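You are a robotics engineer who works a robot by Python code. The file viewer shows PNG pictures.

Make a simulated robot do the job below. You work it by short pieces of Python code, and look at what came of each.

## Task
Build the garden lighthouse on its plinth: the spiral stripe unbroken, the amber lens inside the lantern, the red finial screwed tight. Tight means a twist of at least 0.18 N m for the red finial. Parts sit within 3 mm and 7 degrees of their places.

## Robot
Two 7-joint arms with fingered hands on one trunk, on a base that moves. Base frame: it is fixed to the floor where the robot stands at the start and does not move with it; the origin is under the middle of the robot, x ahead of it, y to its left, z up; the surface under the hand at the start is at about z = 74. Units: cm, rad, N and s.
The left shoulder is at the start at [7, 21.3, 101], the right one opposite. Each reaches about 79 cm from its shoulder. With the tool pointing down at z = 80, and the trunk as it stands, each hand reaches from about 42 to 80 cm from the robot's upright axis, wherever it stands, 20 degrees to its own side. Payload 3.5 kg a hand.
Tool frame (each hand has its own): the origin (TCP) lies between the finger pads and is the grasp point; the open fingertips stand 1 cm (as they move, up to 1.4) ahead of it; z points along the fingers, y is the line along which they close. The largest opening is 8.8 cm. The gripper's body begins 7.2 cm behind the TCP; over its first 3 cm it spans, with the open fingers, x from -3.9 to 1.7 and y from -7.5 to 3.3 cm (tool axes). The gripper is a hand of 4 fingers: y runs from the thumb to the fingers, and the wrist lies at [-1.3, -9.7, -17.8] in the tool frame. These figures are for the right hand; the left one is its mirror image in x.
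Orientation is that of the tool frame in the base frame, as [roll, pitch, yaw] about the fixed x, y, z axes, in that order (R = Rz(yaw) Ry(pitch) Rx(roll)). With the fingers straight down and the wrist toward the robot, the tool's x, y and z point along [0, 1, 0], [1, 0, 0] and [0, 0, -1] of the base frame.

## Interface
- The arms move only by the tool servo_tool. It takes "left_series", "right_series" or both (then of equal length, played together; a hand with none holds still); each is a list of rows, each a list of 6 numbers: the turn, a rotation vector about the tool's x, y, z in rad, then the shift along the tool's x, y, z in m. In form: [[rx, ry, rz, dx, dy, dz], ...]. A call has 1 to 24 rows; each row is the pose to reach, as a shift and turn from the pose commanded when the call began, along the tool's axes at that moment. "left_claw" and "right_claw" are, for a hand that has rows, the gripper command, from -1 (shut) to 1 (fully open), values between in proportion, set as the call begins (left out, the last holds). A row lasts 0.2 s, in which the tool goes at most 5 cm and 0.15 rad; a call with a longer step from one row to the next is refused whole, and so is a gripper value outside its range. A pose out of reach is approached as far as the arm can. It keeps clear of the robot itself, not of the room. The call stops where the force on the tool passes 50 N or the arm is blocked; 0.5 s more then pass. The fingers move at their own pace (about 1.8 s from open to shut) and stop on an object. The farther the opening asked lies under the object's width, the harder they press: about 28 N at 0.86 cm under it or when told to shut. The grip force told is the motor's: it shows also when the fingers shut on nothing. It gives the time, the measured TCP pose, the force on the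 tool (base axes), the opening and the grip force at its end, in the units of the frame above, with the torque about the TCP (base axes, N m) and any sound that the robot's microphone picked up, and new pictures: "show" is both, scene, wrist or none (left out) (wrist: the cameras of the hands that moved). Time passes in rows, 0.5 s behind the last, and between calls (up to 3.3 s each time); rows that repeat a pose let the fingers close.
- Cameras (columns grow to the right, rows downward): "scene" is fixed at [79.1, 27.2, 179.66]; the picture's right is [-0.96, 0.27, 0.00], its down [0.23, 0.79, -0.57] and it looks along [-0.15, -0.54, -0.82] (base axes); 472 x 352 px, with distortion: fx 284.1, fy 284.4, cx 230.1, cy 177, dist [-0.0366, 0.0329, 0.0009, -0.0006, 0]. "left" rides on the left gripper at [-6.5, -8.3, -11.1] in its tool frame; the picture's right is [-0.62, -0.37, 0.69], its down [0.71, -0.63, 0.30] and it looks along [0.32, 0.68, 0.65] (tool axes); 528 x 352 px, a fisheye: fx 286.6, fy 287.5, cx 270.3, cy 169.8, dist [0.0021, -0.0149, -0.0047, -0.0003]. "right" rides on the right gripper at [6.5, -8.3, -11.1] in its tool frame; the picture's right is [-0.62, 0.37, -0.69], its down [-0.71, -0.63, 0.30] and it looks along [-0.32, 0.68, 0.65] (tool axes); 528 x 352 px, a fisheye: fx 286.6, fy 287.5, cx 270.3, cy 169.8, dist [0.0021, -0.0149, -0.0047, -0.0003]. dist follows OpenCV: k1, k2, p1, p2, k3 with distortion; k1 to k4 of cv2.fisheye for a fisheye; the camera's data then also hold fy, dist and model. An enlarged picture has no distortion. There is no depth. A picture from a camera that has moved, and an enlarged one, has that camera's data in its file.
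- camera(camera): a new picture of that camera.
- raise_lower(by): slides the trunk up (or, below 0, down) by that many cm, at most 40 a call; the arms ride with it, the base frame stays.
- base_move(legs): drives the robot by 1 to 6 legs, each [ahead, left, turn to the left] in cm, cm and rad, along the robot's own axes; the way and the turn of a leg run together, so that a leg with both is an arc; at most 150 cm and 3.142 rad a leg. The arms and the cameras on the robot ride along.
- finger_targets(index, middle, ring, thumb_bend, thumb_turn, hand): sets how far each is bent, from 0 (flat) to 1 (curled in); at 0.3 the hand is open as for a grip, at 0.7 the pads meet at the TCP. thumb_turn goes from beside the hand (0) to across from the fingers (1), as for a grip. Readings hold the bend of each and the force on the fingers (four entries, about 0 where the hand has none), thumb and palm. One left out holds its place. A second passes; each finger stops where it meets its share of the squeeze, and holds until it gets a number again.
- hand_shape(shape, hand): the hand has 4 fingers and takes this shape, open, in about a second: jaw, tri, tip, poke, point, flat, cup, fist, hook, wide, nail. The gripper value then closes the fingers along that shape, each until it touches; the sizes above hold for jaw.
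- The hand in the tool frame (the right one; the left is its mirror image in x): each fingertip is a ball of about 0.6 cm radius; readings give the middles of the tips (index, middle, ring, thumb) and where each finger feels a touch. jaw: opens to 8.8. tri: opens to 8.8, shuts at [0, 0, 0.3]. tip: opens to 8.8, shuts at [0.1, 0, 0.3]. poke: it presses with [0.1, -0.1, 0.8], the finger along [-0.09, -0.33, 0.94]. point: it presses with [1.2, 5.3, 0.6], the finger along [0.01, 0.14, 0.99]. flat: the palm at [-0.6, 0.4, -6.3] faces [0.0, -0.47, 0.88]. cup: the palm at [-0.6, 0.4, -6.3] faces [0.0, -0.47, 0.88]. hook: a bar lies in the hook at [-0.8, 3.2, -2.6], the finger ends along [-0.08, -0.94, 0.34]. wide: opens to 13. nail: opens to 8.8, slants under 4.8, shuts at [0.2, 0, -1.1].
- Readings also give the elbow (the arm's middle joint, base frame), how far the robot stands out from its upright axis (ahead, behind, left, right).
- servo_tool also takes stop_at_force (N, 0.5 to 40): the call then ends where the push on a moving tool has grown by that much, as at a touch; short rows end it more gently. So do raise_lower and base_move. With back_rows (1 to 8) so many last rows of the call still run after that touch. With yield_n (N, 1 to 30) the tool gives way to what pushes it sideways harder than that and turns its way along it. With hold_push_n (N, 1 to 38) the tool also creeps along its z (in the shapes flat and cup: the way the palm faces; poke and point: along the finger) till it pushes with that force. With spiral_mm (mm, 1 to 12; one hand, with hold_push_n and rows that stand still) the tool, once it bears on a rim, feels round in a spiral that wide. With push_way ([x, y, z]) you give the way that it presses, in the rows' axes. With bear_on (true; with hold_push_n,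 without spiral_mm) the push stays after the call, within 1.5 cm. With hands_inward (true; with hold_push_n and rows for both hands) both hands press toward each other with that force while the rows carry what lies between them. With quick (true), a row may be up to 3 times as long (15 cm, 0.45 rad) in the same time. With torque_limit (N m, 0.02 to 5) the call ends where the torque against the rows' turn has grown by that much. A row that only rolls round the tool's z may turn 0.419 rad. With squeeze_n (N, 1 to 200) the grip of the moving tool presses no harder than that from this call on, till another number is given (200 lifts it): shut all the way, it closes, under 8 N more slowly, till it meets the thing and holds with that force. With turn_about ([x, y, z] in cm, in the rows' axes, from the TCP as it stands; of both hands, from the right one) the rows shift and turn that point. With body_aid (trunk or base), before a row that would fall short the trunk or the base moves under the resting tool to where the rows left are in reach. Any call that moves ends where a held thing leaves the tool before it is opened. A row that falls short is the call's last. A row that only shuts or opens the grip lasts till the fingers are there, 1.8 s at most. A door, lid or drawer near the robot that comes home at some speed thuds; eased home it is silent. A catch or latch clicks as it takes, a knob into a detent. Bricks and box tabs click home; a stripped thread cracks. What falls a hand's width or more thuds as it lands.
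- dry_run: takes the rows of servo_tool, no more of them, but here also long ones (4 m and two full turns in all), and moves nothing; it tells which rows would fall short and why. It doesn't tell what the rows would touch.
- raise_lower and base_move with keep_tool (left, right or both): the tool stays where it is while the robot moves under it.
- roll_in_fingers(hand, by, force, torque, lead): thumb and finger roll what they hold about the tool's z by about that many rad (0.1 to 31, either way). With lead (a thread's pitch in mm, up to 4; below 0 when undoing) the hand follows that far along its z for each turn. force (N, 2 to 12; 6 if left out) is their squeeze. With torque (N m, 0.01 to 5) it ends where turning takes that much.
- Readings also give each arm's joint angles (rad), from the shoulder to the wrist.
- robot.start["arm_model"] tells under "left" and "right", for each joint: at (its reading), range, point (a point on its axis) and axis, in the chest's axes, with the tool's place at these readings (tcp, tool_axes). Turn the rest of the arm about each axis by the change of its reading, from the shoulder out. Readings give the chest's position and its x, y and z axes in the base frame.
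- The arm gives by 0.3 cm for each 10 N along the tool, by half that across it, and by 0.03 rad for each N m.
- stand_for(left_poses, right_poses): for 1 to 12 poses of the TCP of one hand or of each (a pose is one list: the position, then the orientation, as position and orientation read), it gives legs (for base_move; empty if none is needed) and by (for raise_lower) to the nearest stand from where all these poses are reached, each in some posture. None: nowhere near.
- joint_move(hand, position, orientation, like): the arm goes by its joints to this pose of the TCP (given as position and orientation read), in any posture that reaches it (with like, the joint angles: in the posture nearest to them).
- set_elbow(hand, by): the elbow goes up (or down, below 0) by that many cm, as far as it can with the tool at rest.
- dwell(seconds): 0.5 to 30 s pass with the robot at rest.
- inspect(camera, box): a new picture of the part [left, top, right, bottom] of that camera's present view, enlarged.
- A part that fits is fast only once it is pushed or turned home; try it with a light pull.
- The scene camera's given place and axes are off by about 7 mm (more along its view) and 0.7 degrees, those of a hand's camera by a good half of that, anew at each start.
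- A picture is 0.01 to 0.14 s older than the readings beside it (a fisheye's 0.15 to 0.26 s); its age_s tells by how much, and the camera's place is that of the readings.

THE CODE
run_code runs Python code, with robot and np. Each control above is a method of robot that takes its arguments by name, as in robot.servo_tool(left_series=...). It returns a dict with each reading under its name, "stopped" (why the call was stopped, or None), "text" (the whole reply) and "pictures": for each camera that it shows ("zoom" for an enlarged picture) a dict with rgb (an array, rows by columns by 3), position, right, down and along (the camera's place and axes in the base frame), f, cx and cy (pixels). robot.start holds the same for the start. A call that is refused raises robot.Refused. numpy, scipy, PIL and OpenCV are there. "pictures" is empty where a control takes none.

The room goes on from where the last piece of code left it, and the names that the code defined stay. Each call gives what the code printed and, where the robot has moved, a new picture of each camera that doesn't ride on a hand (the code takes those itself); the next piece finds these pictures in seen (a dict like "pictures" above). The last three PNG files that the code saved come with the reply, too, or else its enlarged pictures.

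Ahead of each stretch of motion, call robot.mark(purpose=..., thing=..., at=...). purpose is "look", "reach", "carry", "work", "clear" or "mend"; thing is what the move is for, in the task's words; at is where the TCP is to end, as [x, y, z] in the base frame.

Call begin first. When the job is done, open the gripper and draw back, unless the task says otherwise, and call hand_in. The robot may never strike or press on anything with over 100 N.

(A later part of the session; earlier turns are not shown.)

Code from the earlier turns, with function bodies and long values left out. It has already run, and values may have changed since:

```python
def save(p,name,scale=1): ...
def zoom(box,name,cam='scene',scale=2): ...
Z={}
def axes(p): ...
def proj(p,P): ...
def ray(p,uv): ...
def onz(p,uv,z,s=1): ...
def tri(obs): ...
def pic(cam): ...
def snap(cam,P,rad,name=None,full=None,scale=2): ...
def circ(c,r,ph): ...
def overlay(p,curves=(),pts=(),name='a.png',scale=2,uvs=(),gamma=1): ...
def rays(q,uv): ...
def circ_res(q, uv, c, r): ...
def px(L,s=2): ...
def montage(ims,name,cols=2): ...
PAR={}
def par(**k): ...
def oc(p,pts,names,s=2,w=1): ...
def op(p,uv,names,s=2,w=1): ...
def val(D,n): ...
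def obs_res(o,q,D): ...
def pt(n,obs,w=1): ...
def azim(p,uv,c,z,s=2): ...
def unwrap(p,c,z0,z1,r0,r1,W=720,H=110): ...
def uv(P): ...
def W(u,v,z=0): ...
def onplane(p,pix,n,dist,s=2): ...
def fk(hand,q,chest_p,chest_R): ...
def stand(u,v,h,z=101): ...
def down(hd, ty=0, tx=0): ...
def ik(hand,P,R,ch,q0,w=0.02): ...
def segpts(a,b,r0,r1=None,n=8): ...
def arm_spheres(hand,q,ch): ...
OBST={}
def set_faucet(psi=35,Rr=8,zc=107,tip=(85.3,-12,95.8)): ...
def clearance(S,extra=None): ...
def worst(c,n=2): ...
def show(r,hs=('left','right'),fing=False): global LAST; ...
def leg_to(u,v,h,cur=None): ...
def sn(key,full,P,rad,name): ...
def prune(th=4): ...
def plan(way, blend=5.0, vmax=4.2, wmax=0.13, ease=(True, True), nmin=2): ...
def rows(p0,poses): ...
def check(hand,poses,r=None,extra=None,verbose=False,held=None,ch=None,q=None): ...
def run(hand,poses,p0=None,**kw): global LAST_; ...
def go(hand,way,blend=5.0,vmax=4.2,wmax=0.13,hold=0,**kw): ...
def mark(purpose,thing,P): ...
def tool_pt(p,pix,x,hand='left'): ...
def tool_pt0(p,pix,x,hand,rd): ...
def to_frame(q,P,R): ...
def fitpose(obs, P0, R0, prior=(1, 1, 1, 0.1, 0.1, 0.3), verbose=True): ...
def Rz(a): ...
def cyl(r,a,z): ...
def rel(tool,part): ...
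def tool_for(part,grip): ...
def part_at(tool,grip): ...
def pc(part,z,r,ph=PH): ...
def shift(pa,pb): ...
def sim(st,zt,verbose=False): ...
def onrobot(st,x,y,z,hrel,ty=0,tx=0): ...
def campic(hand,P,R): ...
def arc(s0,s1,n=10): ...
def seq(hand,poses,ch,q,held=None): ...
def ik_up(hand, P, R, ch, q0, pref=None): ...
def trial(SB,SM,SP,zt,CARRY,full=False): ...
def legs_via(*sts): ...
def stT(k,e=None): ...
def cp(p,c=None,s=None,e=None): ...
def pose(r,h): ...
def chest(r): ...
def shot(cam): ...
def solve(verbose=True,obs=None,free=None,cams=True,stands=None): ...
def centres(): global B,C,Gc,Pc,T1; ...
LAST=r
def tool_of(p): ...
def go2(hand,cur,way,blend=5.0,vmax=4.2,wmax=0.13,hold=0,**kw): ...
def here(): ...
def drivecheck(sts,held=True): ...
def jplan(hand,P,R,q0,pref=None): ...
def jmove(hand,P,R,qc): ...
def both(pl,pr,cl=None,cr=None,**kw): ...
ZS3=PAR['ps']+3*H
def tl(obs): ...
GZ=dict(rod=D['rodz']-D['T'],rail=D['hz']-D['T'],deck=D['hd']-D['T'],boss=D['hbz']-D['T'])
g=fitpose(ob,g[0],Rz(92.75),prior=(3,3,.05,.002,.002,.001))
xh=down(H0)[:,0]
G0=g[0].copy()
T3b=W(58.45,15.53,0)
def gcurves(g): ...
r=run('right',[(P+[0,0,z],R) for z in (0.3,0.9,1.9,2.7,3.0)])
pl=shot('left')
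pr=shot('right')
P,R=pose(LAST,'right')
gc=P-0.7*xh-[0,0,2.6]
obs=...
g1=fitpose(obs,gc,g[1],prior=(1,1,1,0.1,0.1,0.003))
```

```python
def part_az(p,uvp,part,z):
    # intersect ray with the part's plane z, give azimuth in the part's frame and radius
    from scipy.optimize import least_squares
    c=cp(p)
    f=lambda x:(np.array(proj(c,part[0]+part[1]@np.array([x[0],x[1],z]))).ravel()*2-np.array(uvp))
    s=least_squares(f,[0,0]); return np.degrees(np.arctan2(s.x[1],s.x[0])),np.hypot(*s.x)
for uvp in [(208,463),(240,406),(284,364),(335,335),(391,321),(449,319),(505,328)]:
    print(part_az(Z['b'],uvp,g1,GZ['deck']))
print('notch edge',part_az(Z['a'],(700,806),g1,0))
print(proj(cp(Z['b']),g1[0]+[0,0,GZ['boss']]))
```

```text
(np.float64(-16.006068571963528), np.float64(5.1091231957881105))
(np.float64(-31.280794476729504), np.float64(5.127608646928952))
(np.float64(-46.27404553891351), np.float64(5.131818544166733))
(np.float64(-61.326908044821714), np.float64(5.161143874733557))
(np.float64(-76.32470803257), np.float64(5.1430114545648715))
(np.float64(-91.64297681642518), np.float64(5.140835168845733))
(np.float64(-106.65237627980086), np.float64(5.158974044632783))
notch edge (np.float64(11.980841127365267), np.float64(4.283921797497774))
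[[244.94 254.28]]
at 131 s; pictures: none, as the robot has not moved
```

```python
print(Rz(90))
from scipy.spatial.transform import Rotation as Rot
def RZ(deg): return Rot.from_euler('z',deg,degrees=True).as_matrix()
g1=(g1[0],g1[1]@RZ(-1.3))
tool=pose(LAST,'right')
gripG=rel(tool,g1)
print(part_at(tool,gripG)[0],g1[0])
AZK=178.5-32.55
tgtG=lambda dz:(T3b+[0,0,ZS3+dz],RZ(AZK))
hov=tool_for(tgtG(3.0),gripG)
mid=tool_for((g1[0]+(T3b-g1[0])*[0.15,0.15,0]+[0,0,ZS3+4.5-g1[0][2]],RZ(AZK-35)),gripG)
mid2=tool_for((T3b+(g1[0]-T3b)*[0.25,0.25,0]+[0,0,ZS3+4.5],RZ(AZK-6)),gripG)
pp=plan([tool,mid,mid2,hov],blend=5,vmax=3.5,wmax=0.11)
print(len(pp))
for q in pp:
    a=part_at(q,gripG); print(uv(a[0]),round(np.hypot(*(a[0]-T3b)[:2]),1),a[1][:,2])
OBST.pop('gallery',None)
print(check('right',pp))
print(robot.dry_run(right_series=rows(tool,pp))['text'])
```

```text
[[ 0.54 -0.84  0.  ]
 [ 0.84  0.54  0.  ]
 [ 0.    0.    1.  ]]
[ 48.9  -35.37  76.95] [ 48.9  -35.37  76.95]
17
[60.23 -3.4  77.99] 19.0 [ 0.02 -0.01  1.  ]
[60.2  -3.19 80.08] 18.8 [ 0.02 -0.    1.  ]
[60.16 -2.87 83.21] 18.5 [ 0.01 -0.    1.  ]
[60.12 -2.55 86.34] 18.2 [ 0.01 -0.    1.  ]
[60.09 -2.22 89.48] 17.8 [ 0.01 -0.    1.  ]
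[60.06 -1.89 92.61] 17.5 [ 0.01 -0.    1.  ]
[60.03 -1.56 95.74] 17.2 [0.01 0.   1.  ]
[60.01 -1.22 98.87] 16.8 [0. 0. 1.]
[ 59.95  -0.54 101.48] 16.1 [0. 0. 1.]
[ 59.83   0.8  103.07] 14.8 [0. 0. 1.]
[ 59.66   2.65 103.87] 12.9 [0. 0. 1.]
[ 59.45   4.91 104.03] 10.7 [0. 0. 1.]
[ 59.22   7.33 104.  ] 8.2 [-0.  0.  1.]
[ 58.97  10.06 103.78] 5.5 [-0.  0.  1.]
[ 58.71  12.78 103.31] 2.8 [-0.  0.  1.]
[ 58.54  14.62 102.82] 0.9 [-0.  0.  1.]
[ 58.45  15.53 102.53] 0.0 [-0.  0.  1.]
ik err 0.00 q end [ 2.32  0.04  0.13  1.49 -0.88 -0.57 -0.17] [(4.1, 'tower', 'fing'), (4.2, 'table', 'fing'), (11.6, 'faucet', 'fing'), (13.3, 'board', 'fing'), (34.6, 'cart', 'fing')]
[ 2.32  0.04  0.13  1.49 -0.88 -0.57 -0.17]
every row is in reach
right fingertips at the last pose, as now bent (base frame): [[62.6, -15.4, 105.8], [63.1, -16.5, 104.8], [63.5, -17.7, 104.4], [52.3, -20.7, 105.5]]
at 131 s; pictures: scene
```

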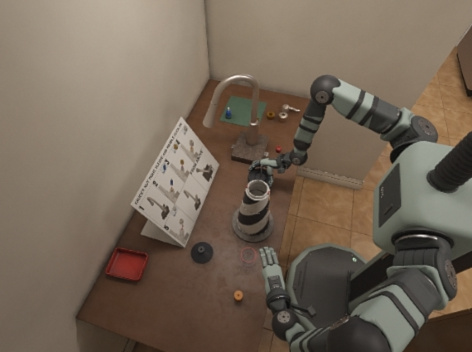

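```python
mark('carry','gallery',hov[0])
r=run('right',list(pp)+[pp[-1]]); show(r,('right',),True)
pr=shot('right'); pl=shot('left')
tool=pose(LAST,'right'); gh=part_at(tool,gripG)
sn('a',pl,T3b+[0,0,ZS3+3],8,'l.png')
sn('b',pr,gh[0]+[0,0,3],8.5,'r.png')
```

```text
t 135.5 stopped: None base [ 9.59 15.83] -0.3 chest z 116.83 {}
  right uv [ 58.25  15.84 105.16] hd 56.8 z [-0.42  0.3  -0.86] F [0.4, 0.0, -1.2] M [0.01, 0.01, 0.01] w 9.95 grip 18.1 q [2.332, 0.033, 0.099, 1.508, -0.913, -0.553, -0.164] elb [ 39.87  -6.2  135.09]
   tips [[0.49, 5.37, -0.08], [-0.9, 5.42, 0.1], [-2.3, 5.15, -0.05], [0.07, -6.13, -0.39]] bend [0.28, 0.27, 0.28, 0.0, 0.97] ff [12.9, 7.4, 7.0, 0.0, 27.3, 0.0] {'right_touch': [[0.49, 4.91, -0.73], [-0.81, 5.04, 0.22], [-2.29, 4.88, 0.02], [0.15, -5.51, -1.3]]}
t 135.5 stopped: None base [ 9.59 15.83] -0.3 chest z 116.83 {}
  right uv [ 58.25  15.84 105.16] hd 56.8 z [-0.42  0.3  -0.86] F [0.4, 0.0, -1.2] M [0.01, 0.01, 0.01] w 9.95 grip 18.1 q [2.332, 0.033, 0.099, 1.508, -0.913, -0.553, -0.164] elb [ 39.87  -6.2  135.09]
   tips [[0.49, 5.37, -0.08], [-0.9, 5.42, 0.1], [-2.3, 5.15, -0.05], [0.07, -6.13, -0.39]] bend [0.28, 0.27, 0.28, 0.0, 0.97] ff [12.9, 7.4, 7.0, 0.0, 27.3, 0.0] {'right_touch': [[0.49, 4.91, -0.73], [-0.81, 5.04, 0.22], [-2.29, 4.88, 0.02], [0.15, -5.51, -1.3]]}
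at 136 s; pictures: scene, l.png, r.png
```

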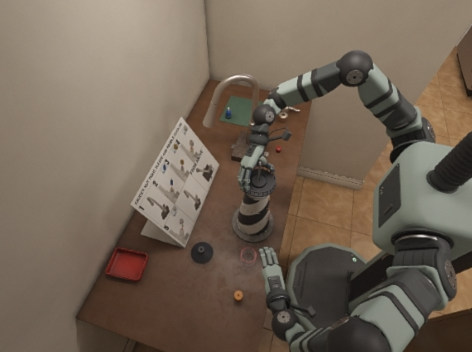

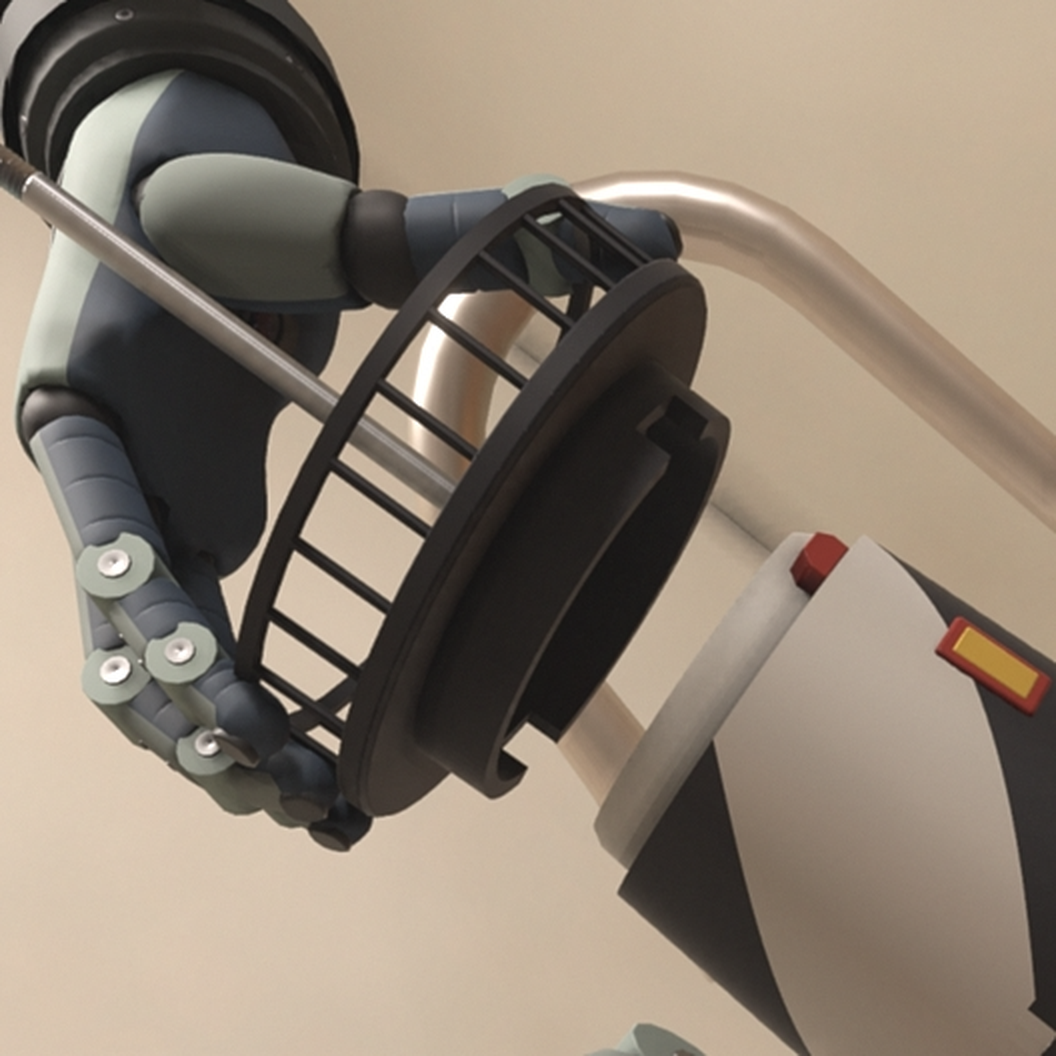

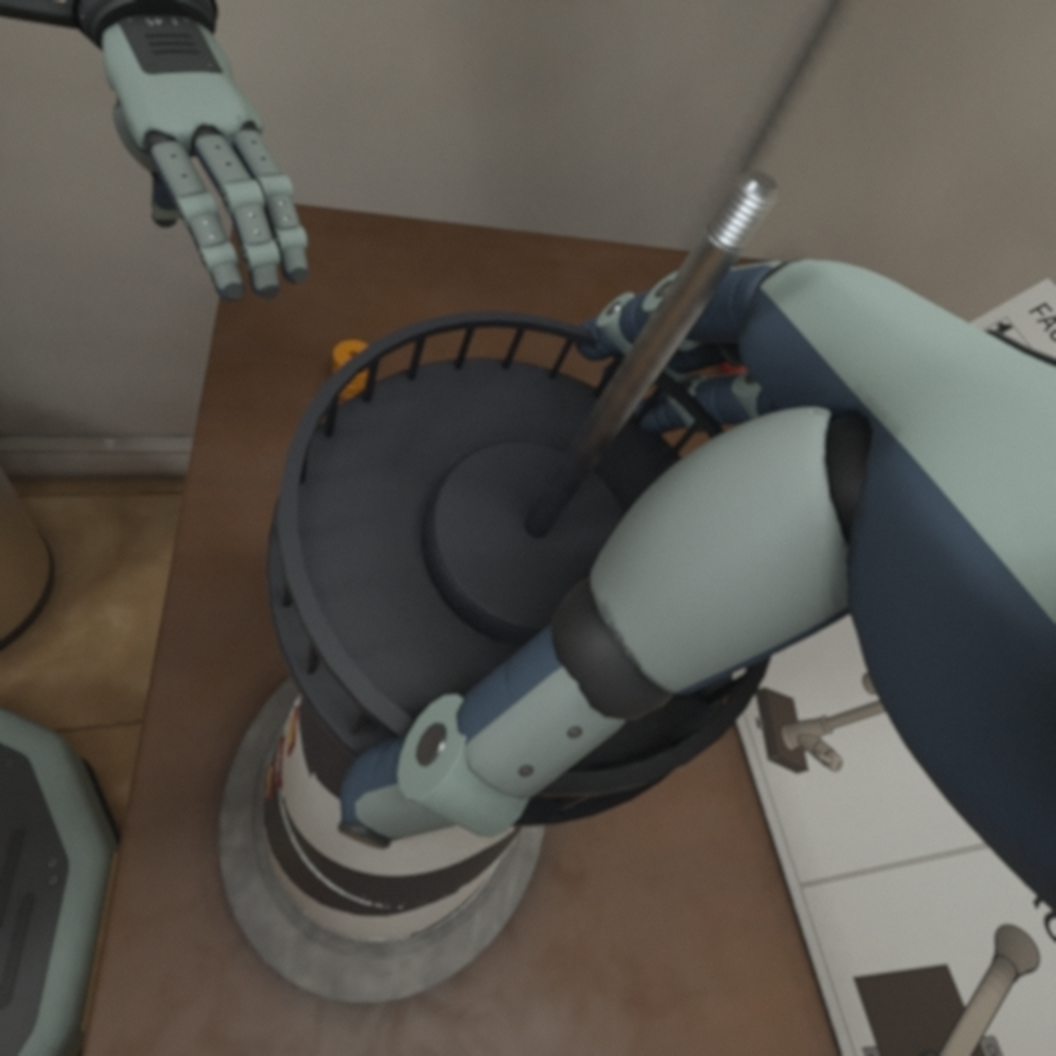

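```python
pl=shot('left'); pr=shot('right')
sn('c',pl,T3b+[0,0,ZS3+2],5.2,'l2.png')
obs=[('c',Z['b'],[(281,505),(296,440),(330,383),(380,342),(440,318),(500,312),(560,321),(285,580),(315,645),(365,705)],(GZ['rail'],5.32)),
('c',Z['b'],[(436,525),(450,477),(490,450),(530,443),(450,575),(480,608),(520,627)],(GZ['boss'],2.31)),
('c',Z['b'],[(345,400),(390,374),(440,361),(490,359),(535,366)],(GZ['deck'],5.43)),
('p',Z['b'],(539,524),(0,0,GZ['boss'])),('p',Z['b'],(762,182),(0,0,GZ['rod'])),
('c',Z['a'],[(234,660),(252,585),(290,500),(345,400),(405,307),(470,230),(520,192)],(GZ['rail'],5.32)),
('c',Z['a'],[(338,770),(352,690),(395,590),(450,495),(520,390),(590,305),(640,265)],(GZ['deck'],5.43)),
]
g2=fitpose(obs,gh[0],gh[1],prior=(1,1,1,0.1,0.1,0.003))
print('pred',uv(gh[0]),gh[1][:,2])
t3p=(T3b+[0,0,ZS3],RZ(AZK))
overlay(Z['c'],[pc(g2,0,4.1),pc(g2,0,3.6),pc(t3p,0,3.97),pc(t3p,0.98,3.4)],name='l3.png',scale=2,gamma=0.6)
print({k:round(float(v),2) for k,v in PAR.items() if np.isscalar(v)})
```

```text
fit [ 58.3   15.48 102.53] axis [ 0.04 -0.02  1.  ] az 178.4 sd [0.01 0.02 0.02 0.   0.   0.  ] rms [1.1, 2.5, 2.4, 0.8, 0.2, 1.5, 1.0]
pred [ 58.35  15.38 102.49] [-0.   -0.01  1.  ]
{'T': 74.15, 'lx': 71.37, 'ly': 7.35, 'lz': 77.69, 'lr': 1.45, 'lh': 0.38, 'gx': 64.13, 'gy': -4.55, 'gz': 79.57, 'gri': 2.48, 'gro': 2.86, 'rx': 80.15, 'ry': -11.65, 'rz': 78.28, 'rr': 1.19, 'rh': 0.38, 'rR': 4.28, 'rZ': 74.97, 'px_': 57.7, 'py': -18.34, 'pz': 78.1, 'pri': 5.48, 'pR': 8.4, 'ax': 94.69, 'ay': 0.05, 'az': 82.58, 'ari': 4.71, 'aR': 6.36, 'aro': 5.57, 'as_': 81.6, 'winx': 88.7, 'winy': 0.26, 'winz': 78.55, 'rodx': 47.1, 'rody': -34.84, 'rodz': 85.85, 'fb1x': 45.68, 'fb1y': -44.43, 'fb1z': 77.84, 'fb2x': 57.24, 'fb2y': -51.87, 'fb2z': 77.85, 'bx': 67.74, 'by': -71.38, 'bz': 82.56, 'bri':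 3.9, 'bR': 5.57, 'bro': 4.77, 'bs': 81.55, 'cx_': 54.4, 'cy_': -95.9, 'cz': 82.6, 'cri': 3.1, 'cR': 4.78, 'cro': 3.97, 'cs': 81.62, 'hx': 47.09, 'hy': -34.84, 'hz': 77.9, 'hro': 5.32, 'hd': 76.02, 'hb': 2.31, 'hbz': 76.71, 'hdR': 5.43, 'fx': 34.07, 'fy': -51.04, 'fr0': 1.1, 'fr1': 1.4, 'fz1': 76.48, 'fzt': 77.82, 'ps': 77.18, 'pro': 6.35, 'bc1x': 86.19, 'bc1y': -15.43, 'bc1z': 74.51, 'bc2x': 76.1, 'bc2y': -58.62, 'bc2z': 100.46, 't1x': 57.63, 't1y': -18.28, 't2x': 57.73, 't2y': -18.31, 't3x': 57.62, 't3y': -18.36}
at 136 s; pictures: l2.png, l3.png
```

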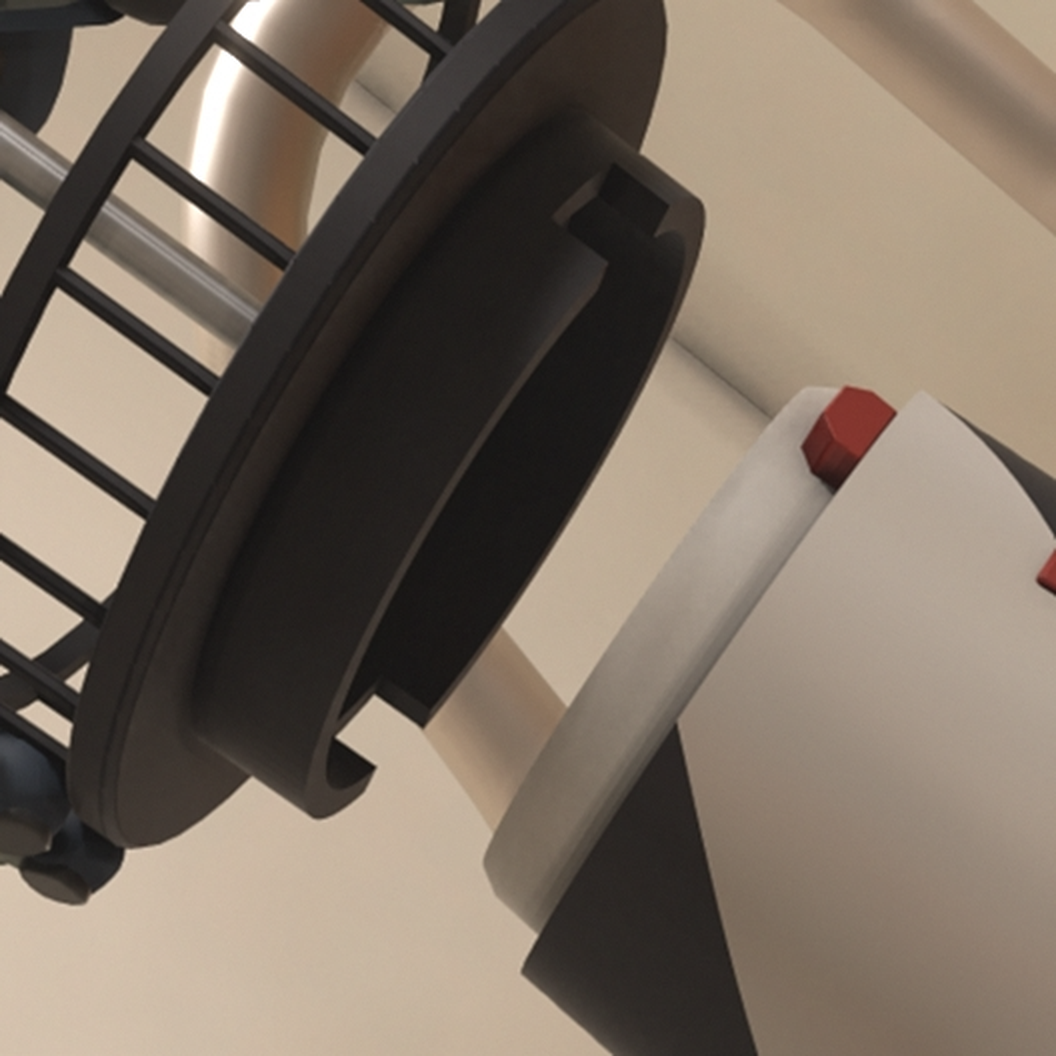

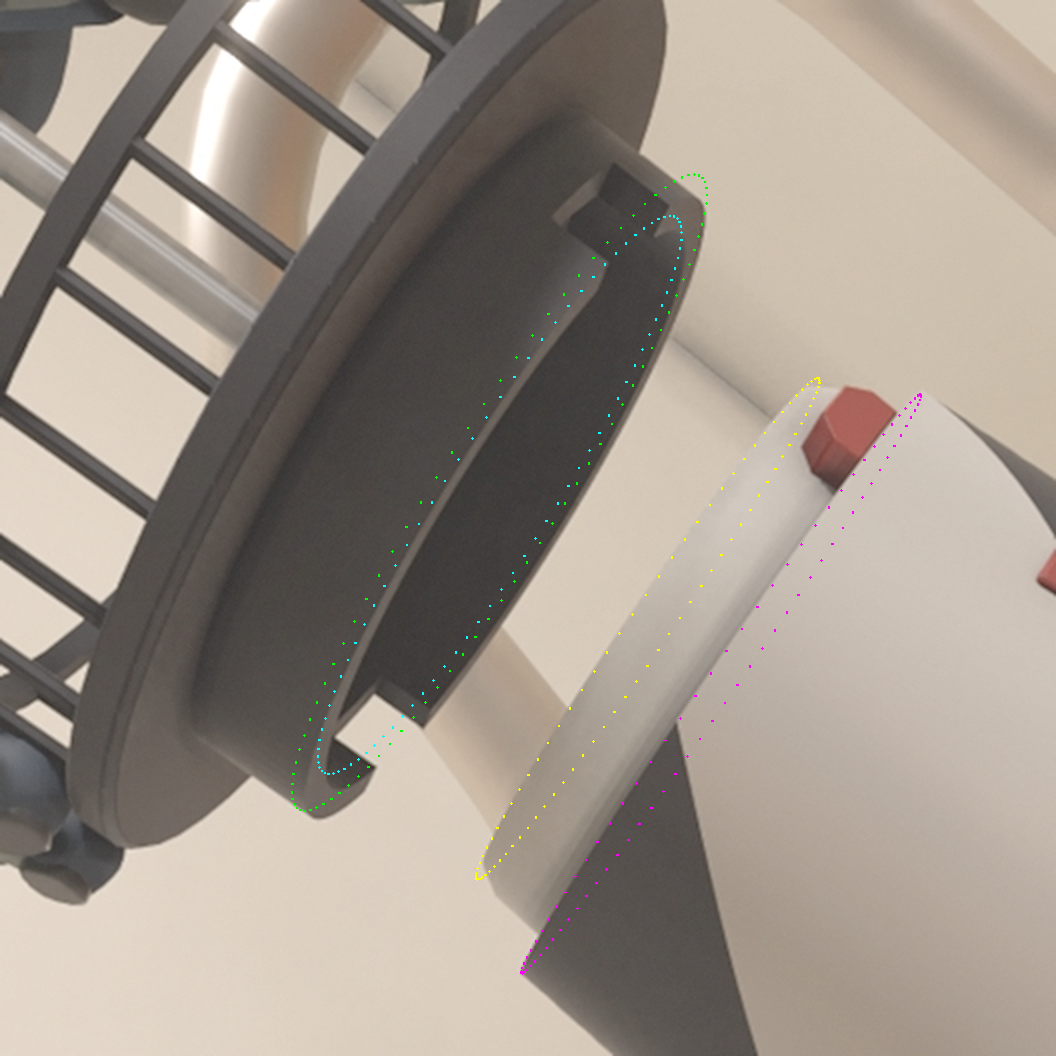

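```python
sk=[(704,215),(690,290),(640,400),(580,505),(520,595),(470,662),(428,724),(375,767),(350,800),(320,819)]
for rs in (3.9,3.97,4.05):
  for zs in (0,-0.1):
    o2=obs+[('c',Z['c'],sk,(zs,rs))]
    print(rs,zs); g2=fitpose(o2,gh[0],gh[1],prior=(1,1,1,0.1,0.1,0.003))
o2=obs+[('c',Z['c'],sk,(0,3.97))]
g2=fitpose(o2,gh[0],gh[1],prior=(1,1,1,0.1,0.1,0.003))
overlay(Z['a'],gcurves(g2)+[pc(g2,0,3.97)],name='l.png',scale=2,gamma=0.6)
overlay(Z['b'],gcurves(g2)+[pc((W(*uv([57.7,-18.34,0])[:2],0),np.eye(3)),74.2,8.4)],name='r.png',scale=2,gamma=0.6)
for uvp in [(328,435),(368,400),(413,377),(459,366),(506,366),(553,377)]:
    print(part_az(Z['b'],uvp,g2,GZ['deck']))
for uvp in [(428,724),(375,767),(668,206),(608,262)]:
    print('notch',part_az(Z['c'],uvp,g2,0))
```

```text
3.9 0
fit [ 58.27  15.57 102.43] axis [ 0.05 -0.03  1.  ] az 178.5 sd [0.01 0.01 0.01 0.   0.   0.  ] rms [1.3, 2.7, 1.8, 0.9, 2.7, 2.3, 1.0, 2.4]
3.9 -0.1
fit [ 58.29  15.52 102.49] axis [ 0.04 -0.02  1.  ] az 178.4 sd [0.01 0.01 0.01 0.   0.   0.  ] rms [1.2, 2.7, 2.0, 0.7, 1.1, 1.9, 0.9, 2.2]
3.97 0
fit [ 58.27  15.56 102.44] axis [ 0.05 -0.03  1.  ] az 178.5 sd [0.01 0.01 0.01 0.   0.   0.  ] rms [1.3, 2.7, 1.8, 0.9, 2.5, 2.3, 0.9, 1.9]
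3.97 -0.1
fit [ 58.29  15.51 102.5 ] axis [ 0.04 -0.02  1.  ] az 178.4 sd [0.01 0.01 0.01 0.   0.   0.  ] rms [1.2, 2.7, 2.1, 0.7, 0.9, 1.8, 0.9, 1.8]
4.05 0
fit [ 58.27  15.55 102.45] axis [ 0.05 -0.03  1.  ] az 178.5 sd [0.01 0.01 0.01 0.   0.   0.  ] rms [1.3, 2.7, 1.8, 0.8, 2.2, 2.2, 1.0, 1.6]
4.05 -0.1
fit [ 58.3   15.5  102.51] axis [ 0.04 -0.02  1.  ] az 178.4 sd [0.01 0.01 0.01 0.   0.   0.  ] rms [1.2, 2.6, 2.2, 0.7, 0.7, 1.7, 1.0, 1.8]
fit [ 58.27  15.56 102.44] axis [ 0.05 -0.03  1.  ] az 178.5 sd [0.01 0.01 0.01 0.   0.   0.  ] rms [1.3, 2.7, 1.8, 0.9, 2.5, 2.3, 0.9, 1.9]
(np.float64(-29.475724166314258), np.float64(5.160519583619313))
(np.float64(-44.94317090751418), np.float64(5.122214269262648))
(np.float64(-60.49042529170493), np.float64(5.124418033099939))
(np.float64(-75.43122771033725), np.float64(5.1455474363534135))
(np.float64(-90.36745161657242), np.float64(5.150530989621251))
(np.float64(-105.6983148186954), np.float64(5.116767534372429))
notch (np.float64(165.16324438295084), np.float64(4.265344321839168))
notch (np.float64(-171.58778784039), np.float64(3.793177516588798))
notch (np.float64(13.667380633254172), np.float64(3.832662278434087))
notch (np.float64(-8.408184768247061), np.float64(3.6966338806830508))
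at 136 s; pictures: l.png, r.png
```

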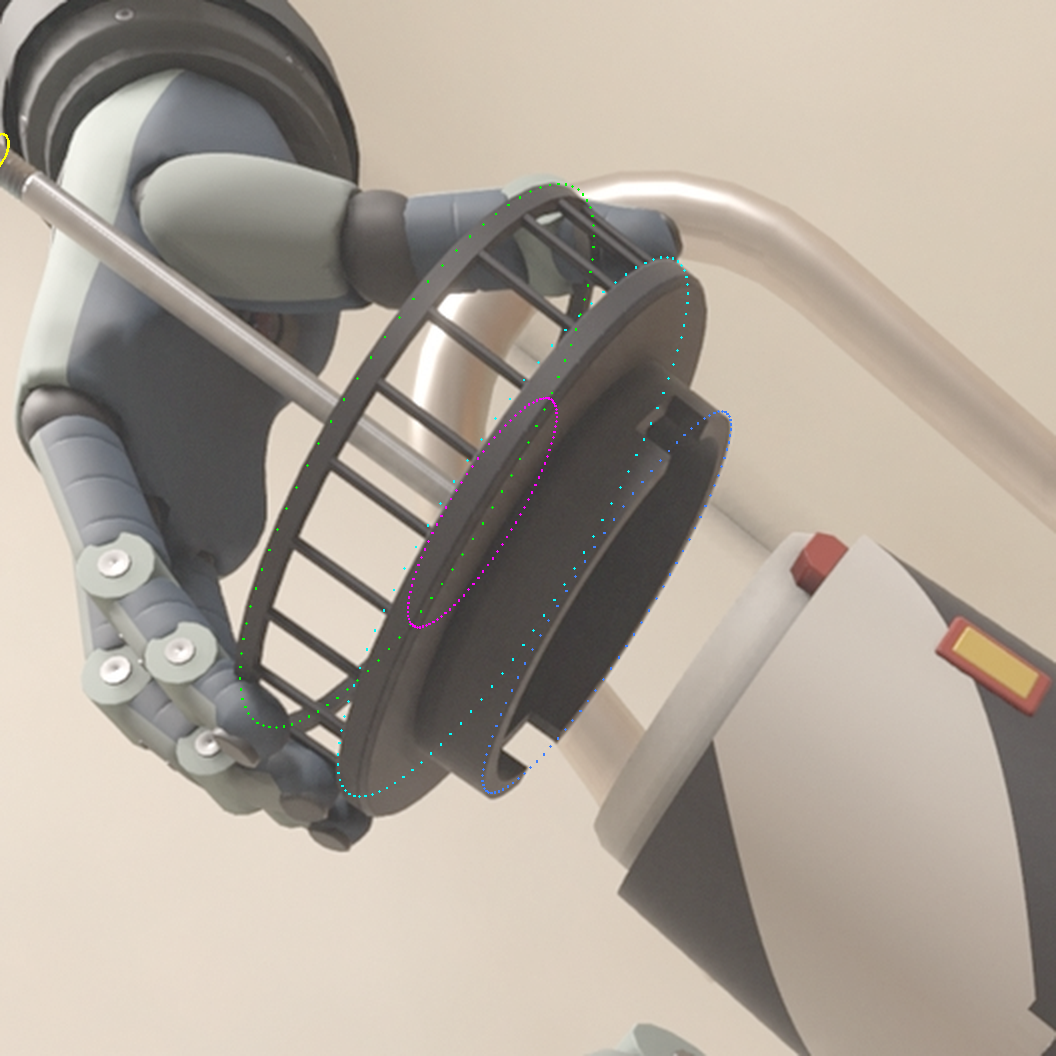

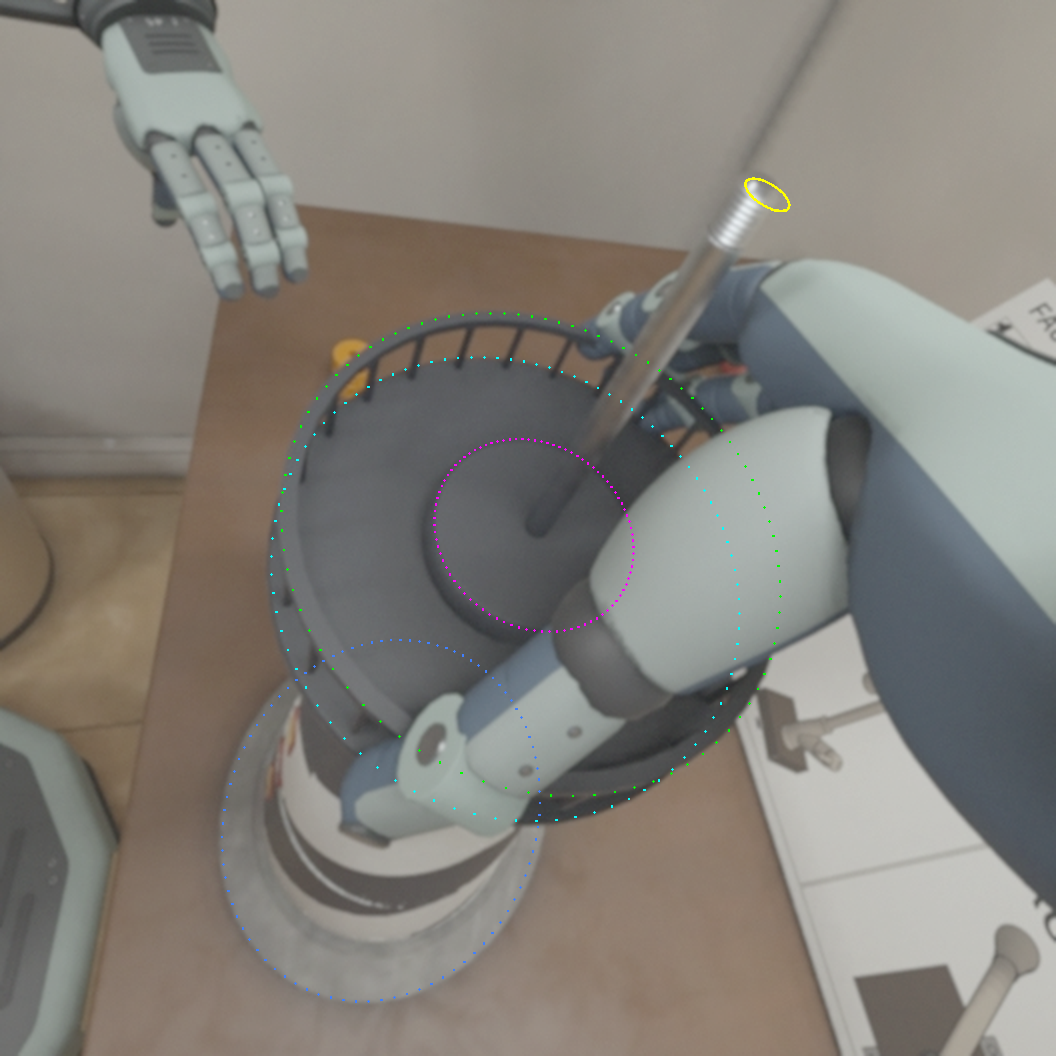

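```python
g2=fitpose(obs+[('c',Z['c'],sk,(-0.1,3.97))],gh[0],gh[1],prior=(1,1,1,0.1,0.1,0.003))
tool=pose(LAST,'right'); gripG=rel(tool,g2)
a=tool_for(tgtG(1.6),gripG); b=tool_for(tgtG(-0.45),gripG)
pp=list(plan([tool,a],vmax=0.6,wmax=0.02,ease=(True,False)))+list(plan([a,b],vmax=0.35,ease=(False,False)))
print(len(pp))
mark('carry','gallery',tool_for(tgtG(0.1),gripG)[0])
r=run('right',pp+[pp[-1]]*2,stop_at_force=8); show(r,('right',),True)
tool=pose(LAST,'right'); gh=part_at(tool,gripG); print(uv(gh[0]),gh[1][:,2])
pl=shot('left'); pr=shot('right')
sn('c',pl,T3b+[0,0,ZS3+2],7,'l.png')
sn('b',pr,gh[0]+[0,0,3],8.5,'r.png')
```

```text
fit [ 58.29  15.51 102.5 ] axis [ 0.04 -0.02  1.  ] az 178.4 sd [0.01 0.01 0.01 0.   0.   0.  ] rms [1.2, 2.7, 2.1, 0.7, 0.9, 1.8, 0.9, 1.8]
10
t 138.3 stopped: stopped in row 12 (right hand): the force on the tool changed by as much as was asked; the commanded pose now lies on the row's line, as far along as the tool got base [ 9.59 15.83] -0.3 chest z 116.83 {}
  right uv [ 58.53  15.86 102.32] hd 57.5 z [-0.38  0.27 -0.88] F [-0.2, -0.2, 0.3] M [0.02, -0.05, 0.03] w 10.04 grip 17.5 q [2.297, -0.003, 0.07, 1.532, -0.89, -0.48, -0.255] elb [ 40.45  -5.   134.2 ]
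   tips [[0.52, 5.38, -0.09], [-0.9, 5.42, 0.1], [-2.3, 5.15, -0.05], [0.19, -6.14, -0.36]] bend [0.29, 0.27, 0.28, 0.0, 0.96] ff [14.7, 7.2, 6.8, 0.0, 28.0, 0.0] {'right_touch': [[0.58, 5.05, -0.81], [-0.74, 5.06, 0.21], [-2.18, 4.87, 0.06], [0.29, -5.51, -1.37]]}
t 138.3 stopped: stopped in row 12 (right hand): the force on the tool changed by as much as was asked; the commanded pose now lies on the row's line, as far along as the tool got base [ 9.59 15.83] -0.3 chest z 116.83 {}
  right uv [ 58.53  15.86 102.32] hd 57.5 z [-0.38  0.27 -0.88] F [-0.2, -0.2, 0.3] M [0.02, -0.05, 0.03] w 10.04 grip 17.5 q [2.297, -0.003, 0.07, 1.532, -0.89, -0.48, -0.255] elb [ 40.45  -5.   134.2 ]
   tips [[0.52, 5.38, -0.09], [-0.9, 5.42, 0.1], [-2.3, 5.15, -0.05], [0.19, -6.14, -0.36]] bend [0.29, 0.27, 0.28, 0.0, 0.96] ff [14.7, 7.2, 6.8, 0.0, 28.0, 0.0] {'right_touch': [[0.58, 5.05, -0.81], [-0.74, 5.06, 0.21], [-2.18, 4.87, 0.06], [0.29, -5.51, -1.37]]}
[58.7  15.47 99.67] [-0.  0.  1.]
at 138 s; pictures: scene, l.png, r.png
```

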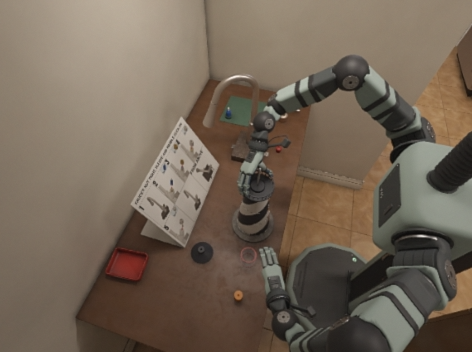

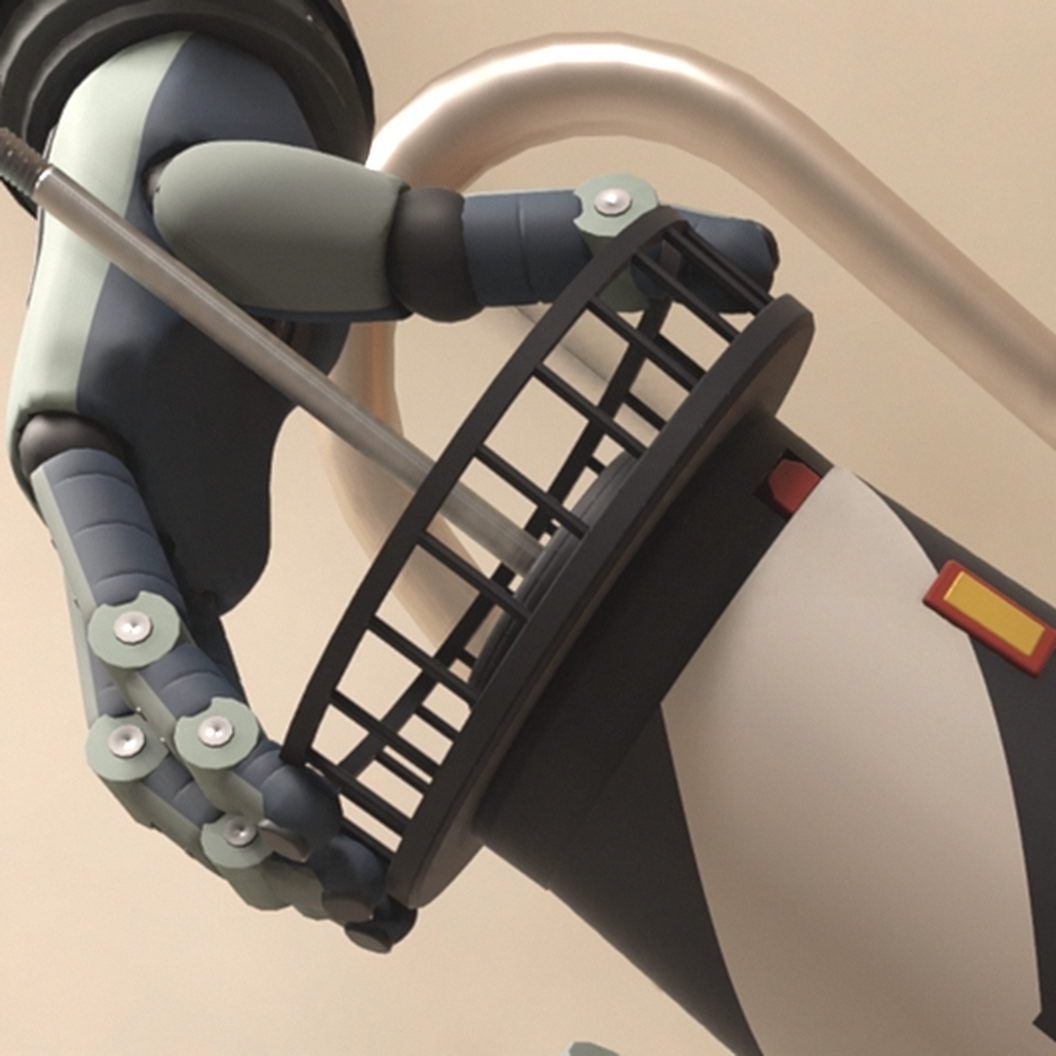

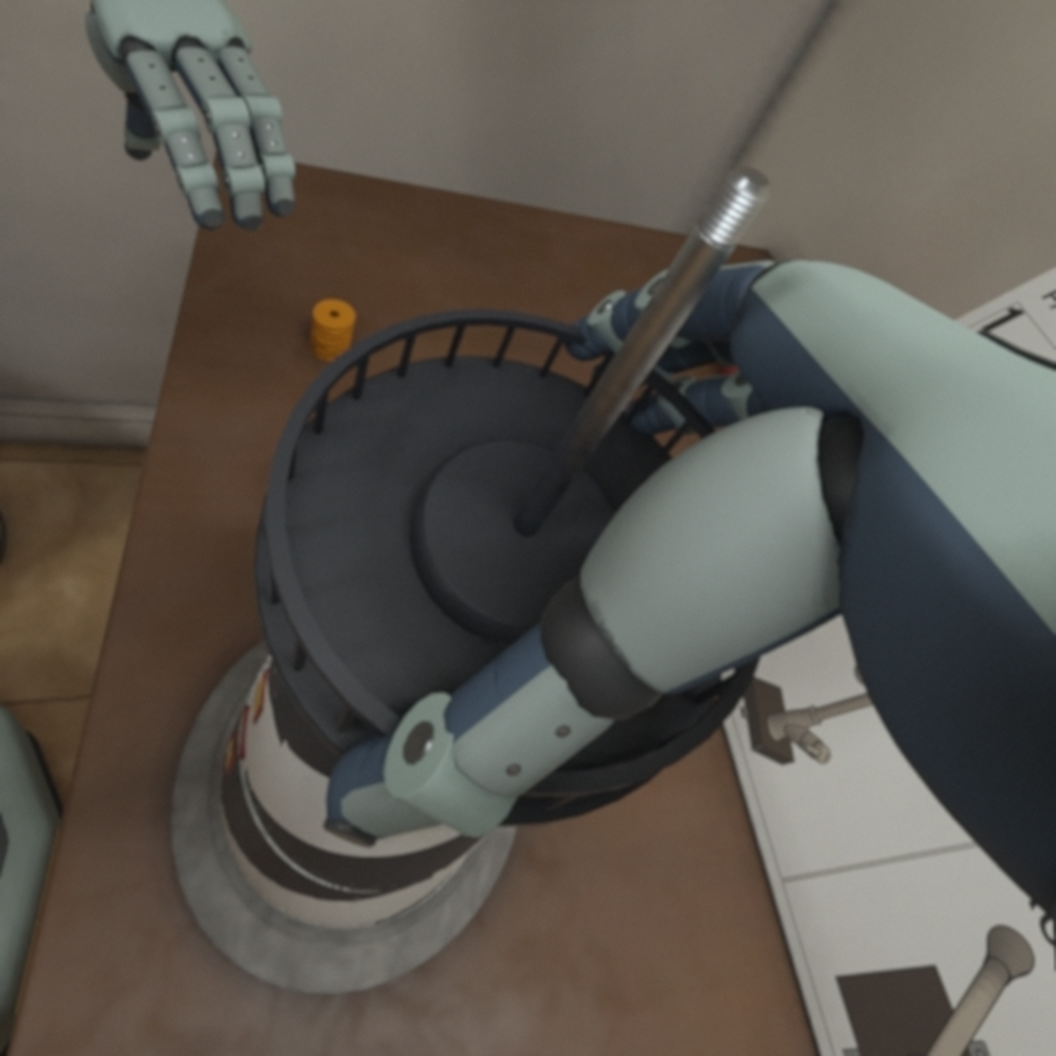

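```python
OBST['rod']=[(T3b+[0,0,z],0.35) for z in np.arange(102.5,111.3,0.7)]
OBST['rail']=[(T3b+[5.3*np.cos(a),5.3*np.sin(a),z],0.2) for a in np.linspace(0,2*np.pi,30,endpoint=False) for z in (101.3,103.1)]
P,R=pose(LAST,'right'); xh=down(57.5)[:,0]
ROBS=(W(47,-8,104.5),down(62,0,-25))
way=[(P,R),(P+[0,0,4.5]-0.5*xh,R),(P+[0,0,9.5]-2.0*xh-4*down(57.5)[:,1],down(59,22,-5)),ROBS]
pp=plan(way,blend=3,vmax=3.5)
print(len(pp))
print(check('right',pp[2:],verbose=False))
for q in pp:
    tips=np.array([[0.53,7.0,-1.21],[-1.0,7.22,-1.08],[-2.27,7.09,-1.44],[-0.06,-7.04,-1.3]])@q[1].T+q[0]
    print(uv(q[0]),[ (round(float(np.hypot(*(t-T3b)[:2])),1),round(float(t[2]),1)) for t in tips])
print(robot.dry_run(right_series=rows((P,R),pp))['text'])
c=campic('right',*ROBS); print(uv(c['position']),proj(c,T3b+[0,0,111.2]),proj(c,T3b+[0,0,102]))
```

```text
12
ik err 0.00 q end [ 2.75  0.46 -0.75  2.26 -1.12 -0.47 -1.48] [(1.1, 'rod', 'fing'), (4.1, 'rail', 'fing'), (7.2, 'tower', 'fing'), (19.0, 'faucet', 'fore'), (27.1, 'table', 'fing')]
[ 2.75  0.46 -0.75  2.26 -1.12 -0.47 -1.48]
[ 58.64  15.79 103.47] [(7.3, 105.0), (7.7, 104.2), (7.9, 103.9), (6.8, 104.4)]
[ 58.78  15.45 105.75] [(7.1, 107.3), (7.5, 106.5), (7.8, 106.2), (7.0, 106.7)]
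[ 58.59  13.91 108.82] [(5.7, 110.5), (6.4, 109.7), (6.8, 109.5), (8.5, 109.6)]
[ 57.86  11.38 110.98] [(3.5, 112.9), (4.5, 112.2), (5.4, 112.1), (11.2, 111.6)]
[ 56.33   8.36 110.67] [(2.0, 112.9), (3.4, 112.4), (4.7, 112.3), (14.5, 110.9)]
[ 54.7    5.5  109.59] [(4.4, 112.2), (4.9, 111.7), (6.0, 111.7), (17.8, 109.5)]
[ 53.06   2.63 108.51] [(7.6, 111.5), (7.8, 111.1), (8.6, 111.1), (21.1, 108.0)]
[ 51.43  -0.23 107.43] [(11.0, 110.7), (11.0, 110.4), (11.6, 110.5), (24.3, 106.6)]
[ 49.8   -3.09 106.35] [(14.4, 109.9), (14.3, 109.7), (14.8, 109.9), (27.6, 105.1)]
[ 48.4   -5.55 105.43] [(17.3, 109.3), (17.2, 109.1), (17.7, 109.4), (30.3, 103.9)]
[ 47.47  -7.18 104.81] [(19.3, 108.8), (19.2, 108.7), (19.6, 109.0), (32.2, 103.1)]
[ 47.   -8.  104.5] [(20.3, 108.6), (20.2, 108.5), (20.6, 108.8), (33.1, 102.7)]
every row is in reach
right fingertips at the last pose, as now bent (base frame): [[39.3, -29.2, 106.7], [40.1, -30.4, 106.5], [40.6, -31.8, 106.5], [30.3, -34.7, 102.1]]
[ 35.53 -15.73 111.05] [[309.45  70.18]] [[255.64 110.67]]
at 138 s; pictures: scene
```

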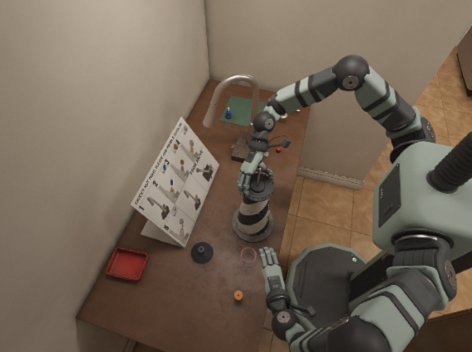

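```python
way=[(P,R),(P+[0,0,5]-0.5*xh,R),(P+[0,0,11.3]-2.2*xh-3.5*down(57.5)[:,1],down(59,22,-5)),ROBS]
pp=plan(way,blend=3,vmax=3.8)
print(check('right',pp[2:]))
mark('clear','gallery',ROBS[0])
r=robot.servo_tool(right_series=[[0]*6],right_claw=1); show(r,('right',),True)
if r['right_gripper_width']>12:
    r=run('right',pp)
pl=shot('left'); pr=shot('right')
save(pr,'r.png',2)
sn('c',pl,T3b+[0,0,ZS3+5],8,'l.png')
sn('b',pr,T3b+[0,0,ZS3+5],8,'r2.png')
```

```text
ik err 0.00 q end [ 2.75  0.47 -0.74  2.26 -1.11 -0.47 -1.48] [(2.0, 'rod', 'fing'), (4.7, 'rail', 'fing'), (7.9, 'tower', 'fing'), (19.2, 'faucet', 'fore'), (27.1, 'table', 'fing')]
[ 2.75  0.47 -0.74  2.26 -1.11 -0.47 -1.48]
t 140.0 stopped: None base [ 9.59 15.83] -0.3 chest z 116.84 {}
  right uv [ 58.54  15.9  102.27] hd 57.6 z [-0.38  0.27 -0.88] F [0.3, 0.1, 1.0] M [-0.04, 0.05, 0.01] w 12.99 grip 0.1 q [2.295, -0.007, 0.07, 1.531, -0.888, -0.48, -0.251] elb [ 40.29  -5.14 134.18]
   tips [[0.53, 7.07, -1.26], [-0.92, 7.13, -1.19], [-2.32, 7.14, -1.37], [-0.11, -7.12, -1.39]] bend [0.13, 0.15, 0.12, 0.0, 1.0] ff [0.0, 0.0, 0.0, 0.1, 1.4, 0.0] {'right_touch': [None, None, None, [-0.39, -5.32, -1.72]]}
t 143.2 stopped: None base [ 9.59 15.83] -0.3 chest z 116.94 {}
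  right uv [ 46.85  -8.15 104.3 ] hd 61.9 z [ 0.2   0.38 -0.9 ] F [-0.2, 0.1, 0.5] M [-0.02, -0.01, 0.02] w 12.99 grip 0.1 q [2.756, 0.475, -0.747, 2.26, -1.108, -0.468, -1.485] elb [ 28.04 -20.99 139.35]
   tips [[0.54, 6.98, -1.31], [-0.92, 7.13, -1.19], [-2.32, 7.14, -1.37], [-0.07, -7.07, -1.25]] bend [0.13, 0.15, 0.12, 0.0, 1.0] ff [0.1, 0.0, 0.0, 0.0, 0.0, 0.0] {}
at 143 s; pictures: scene, r.png, l.png, r2.png
```

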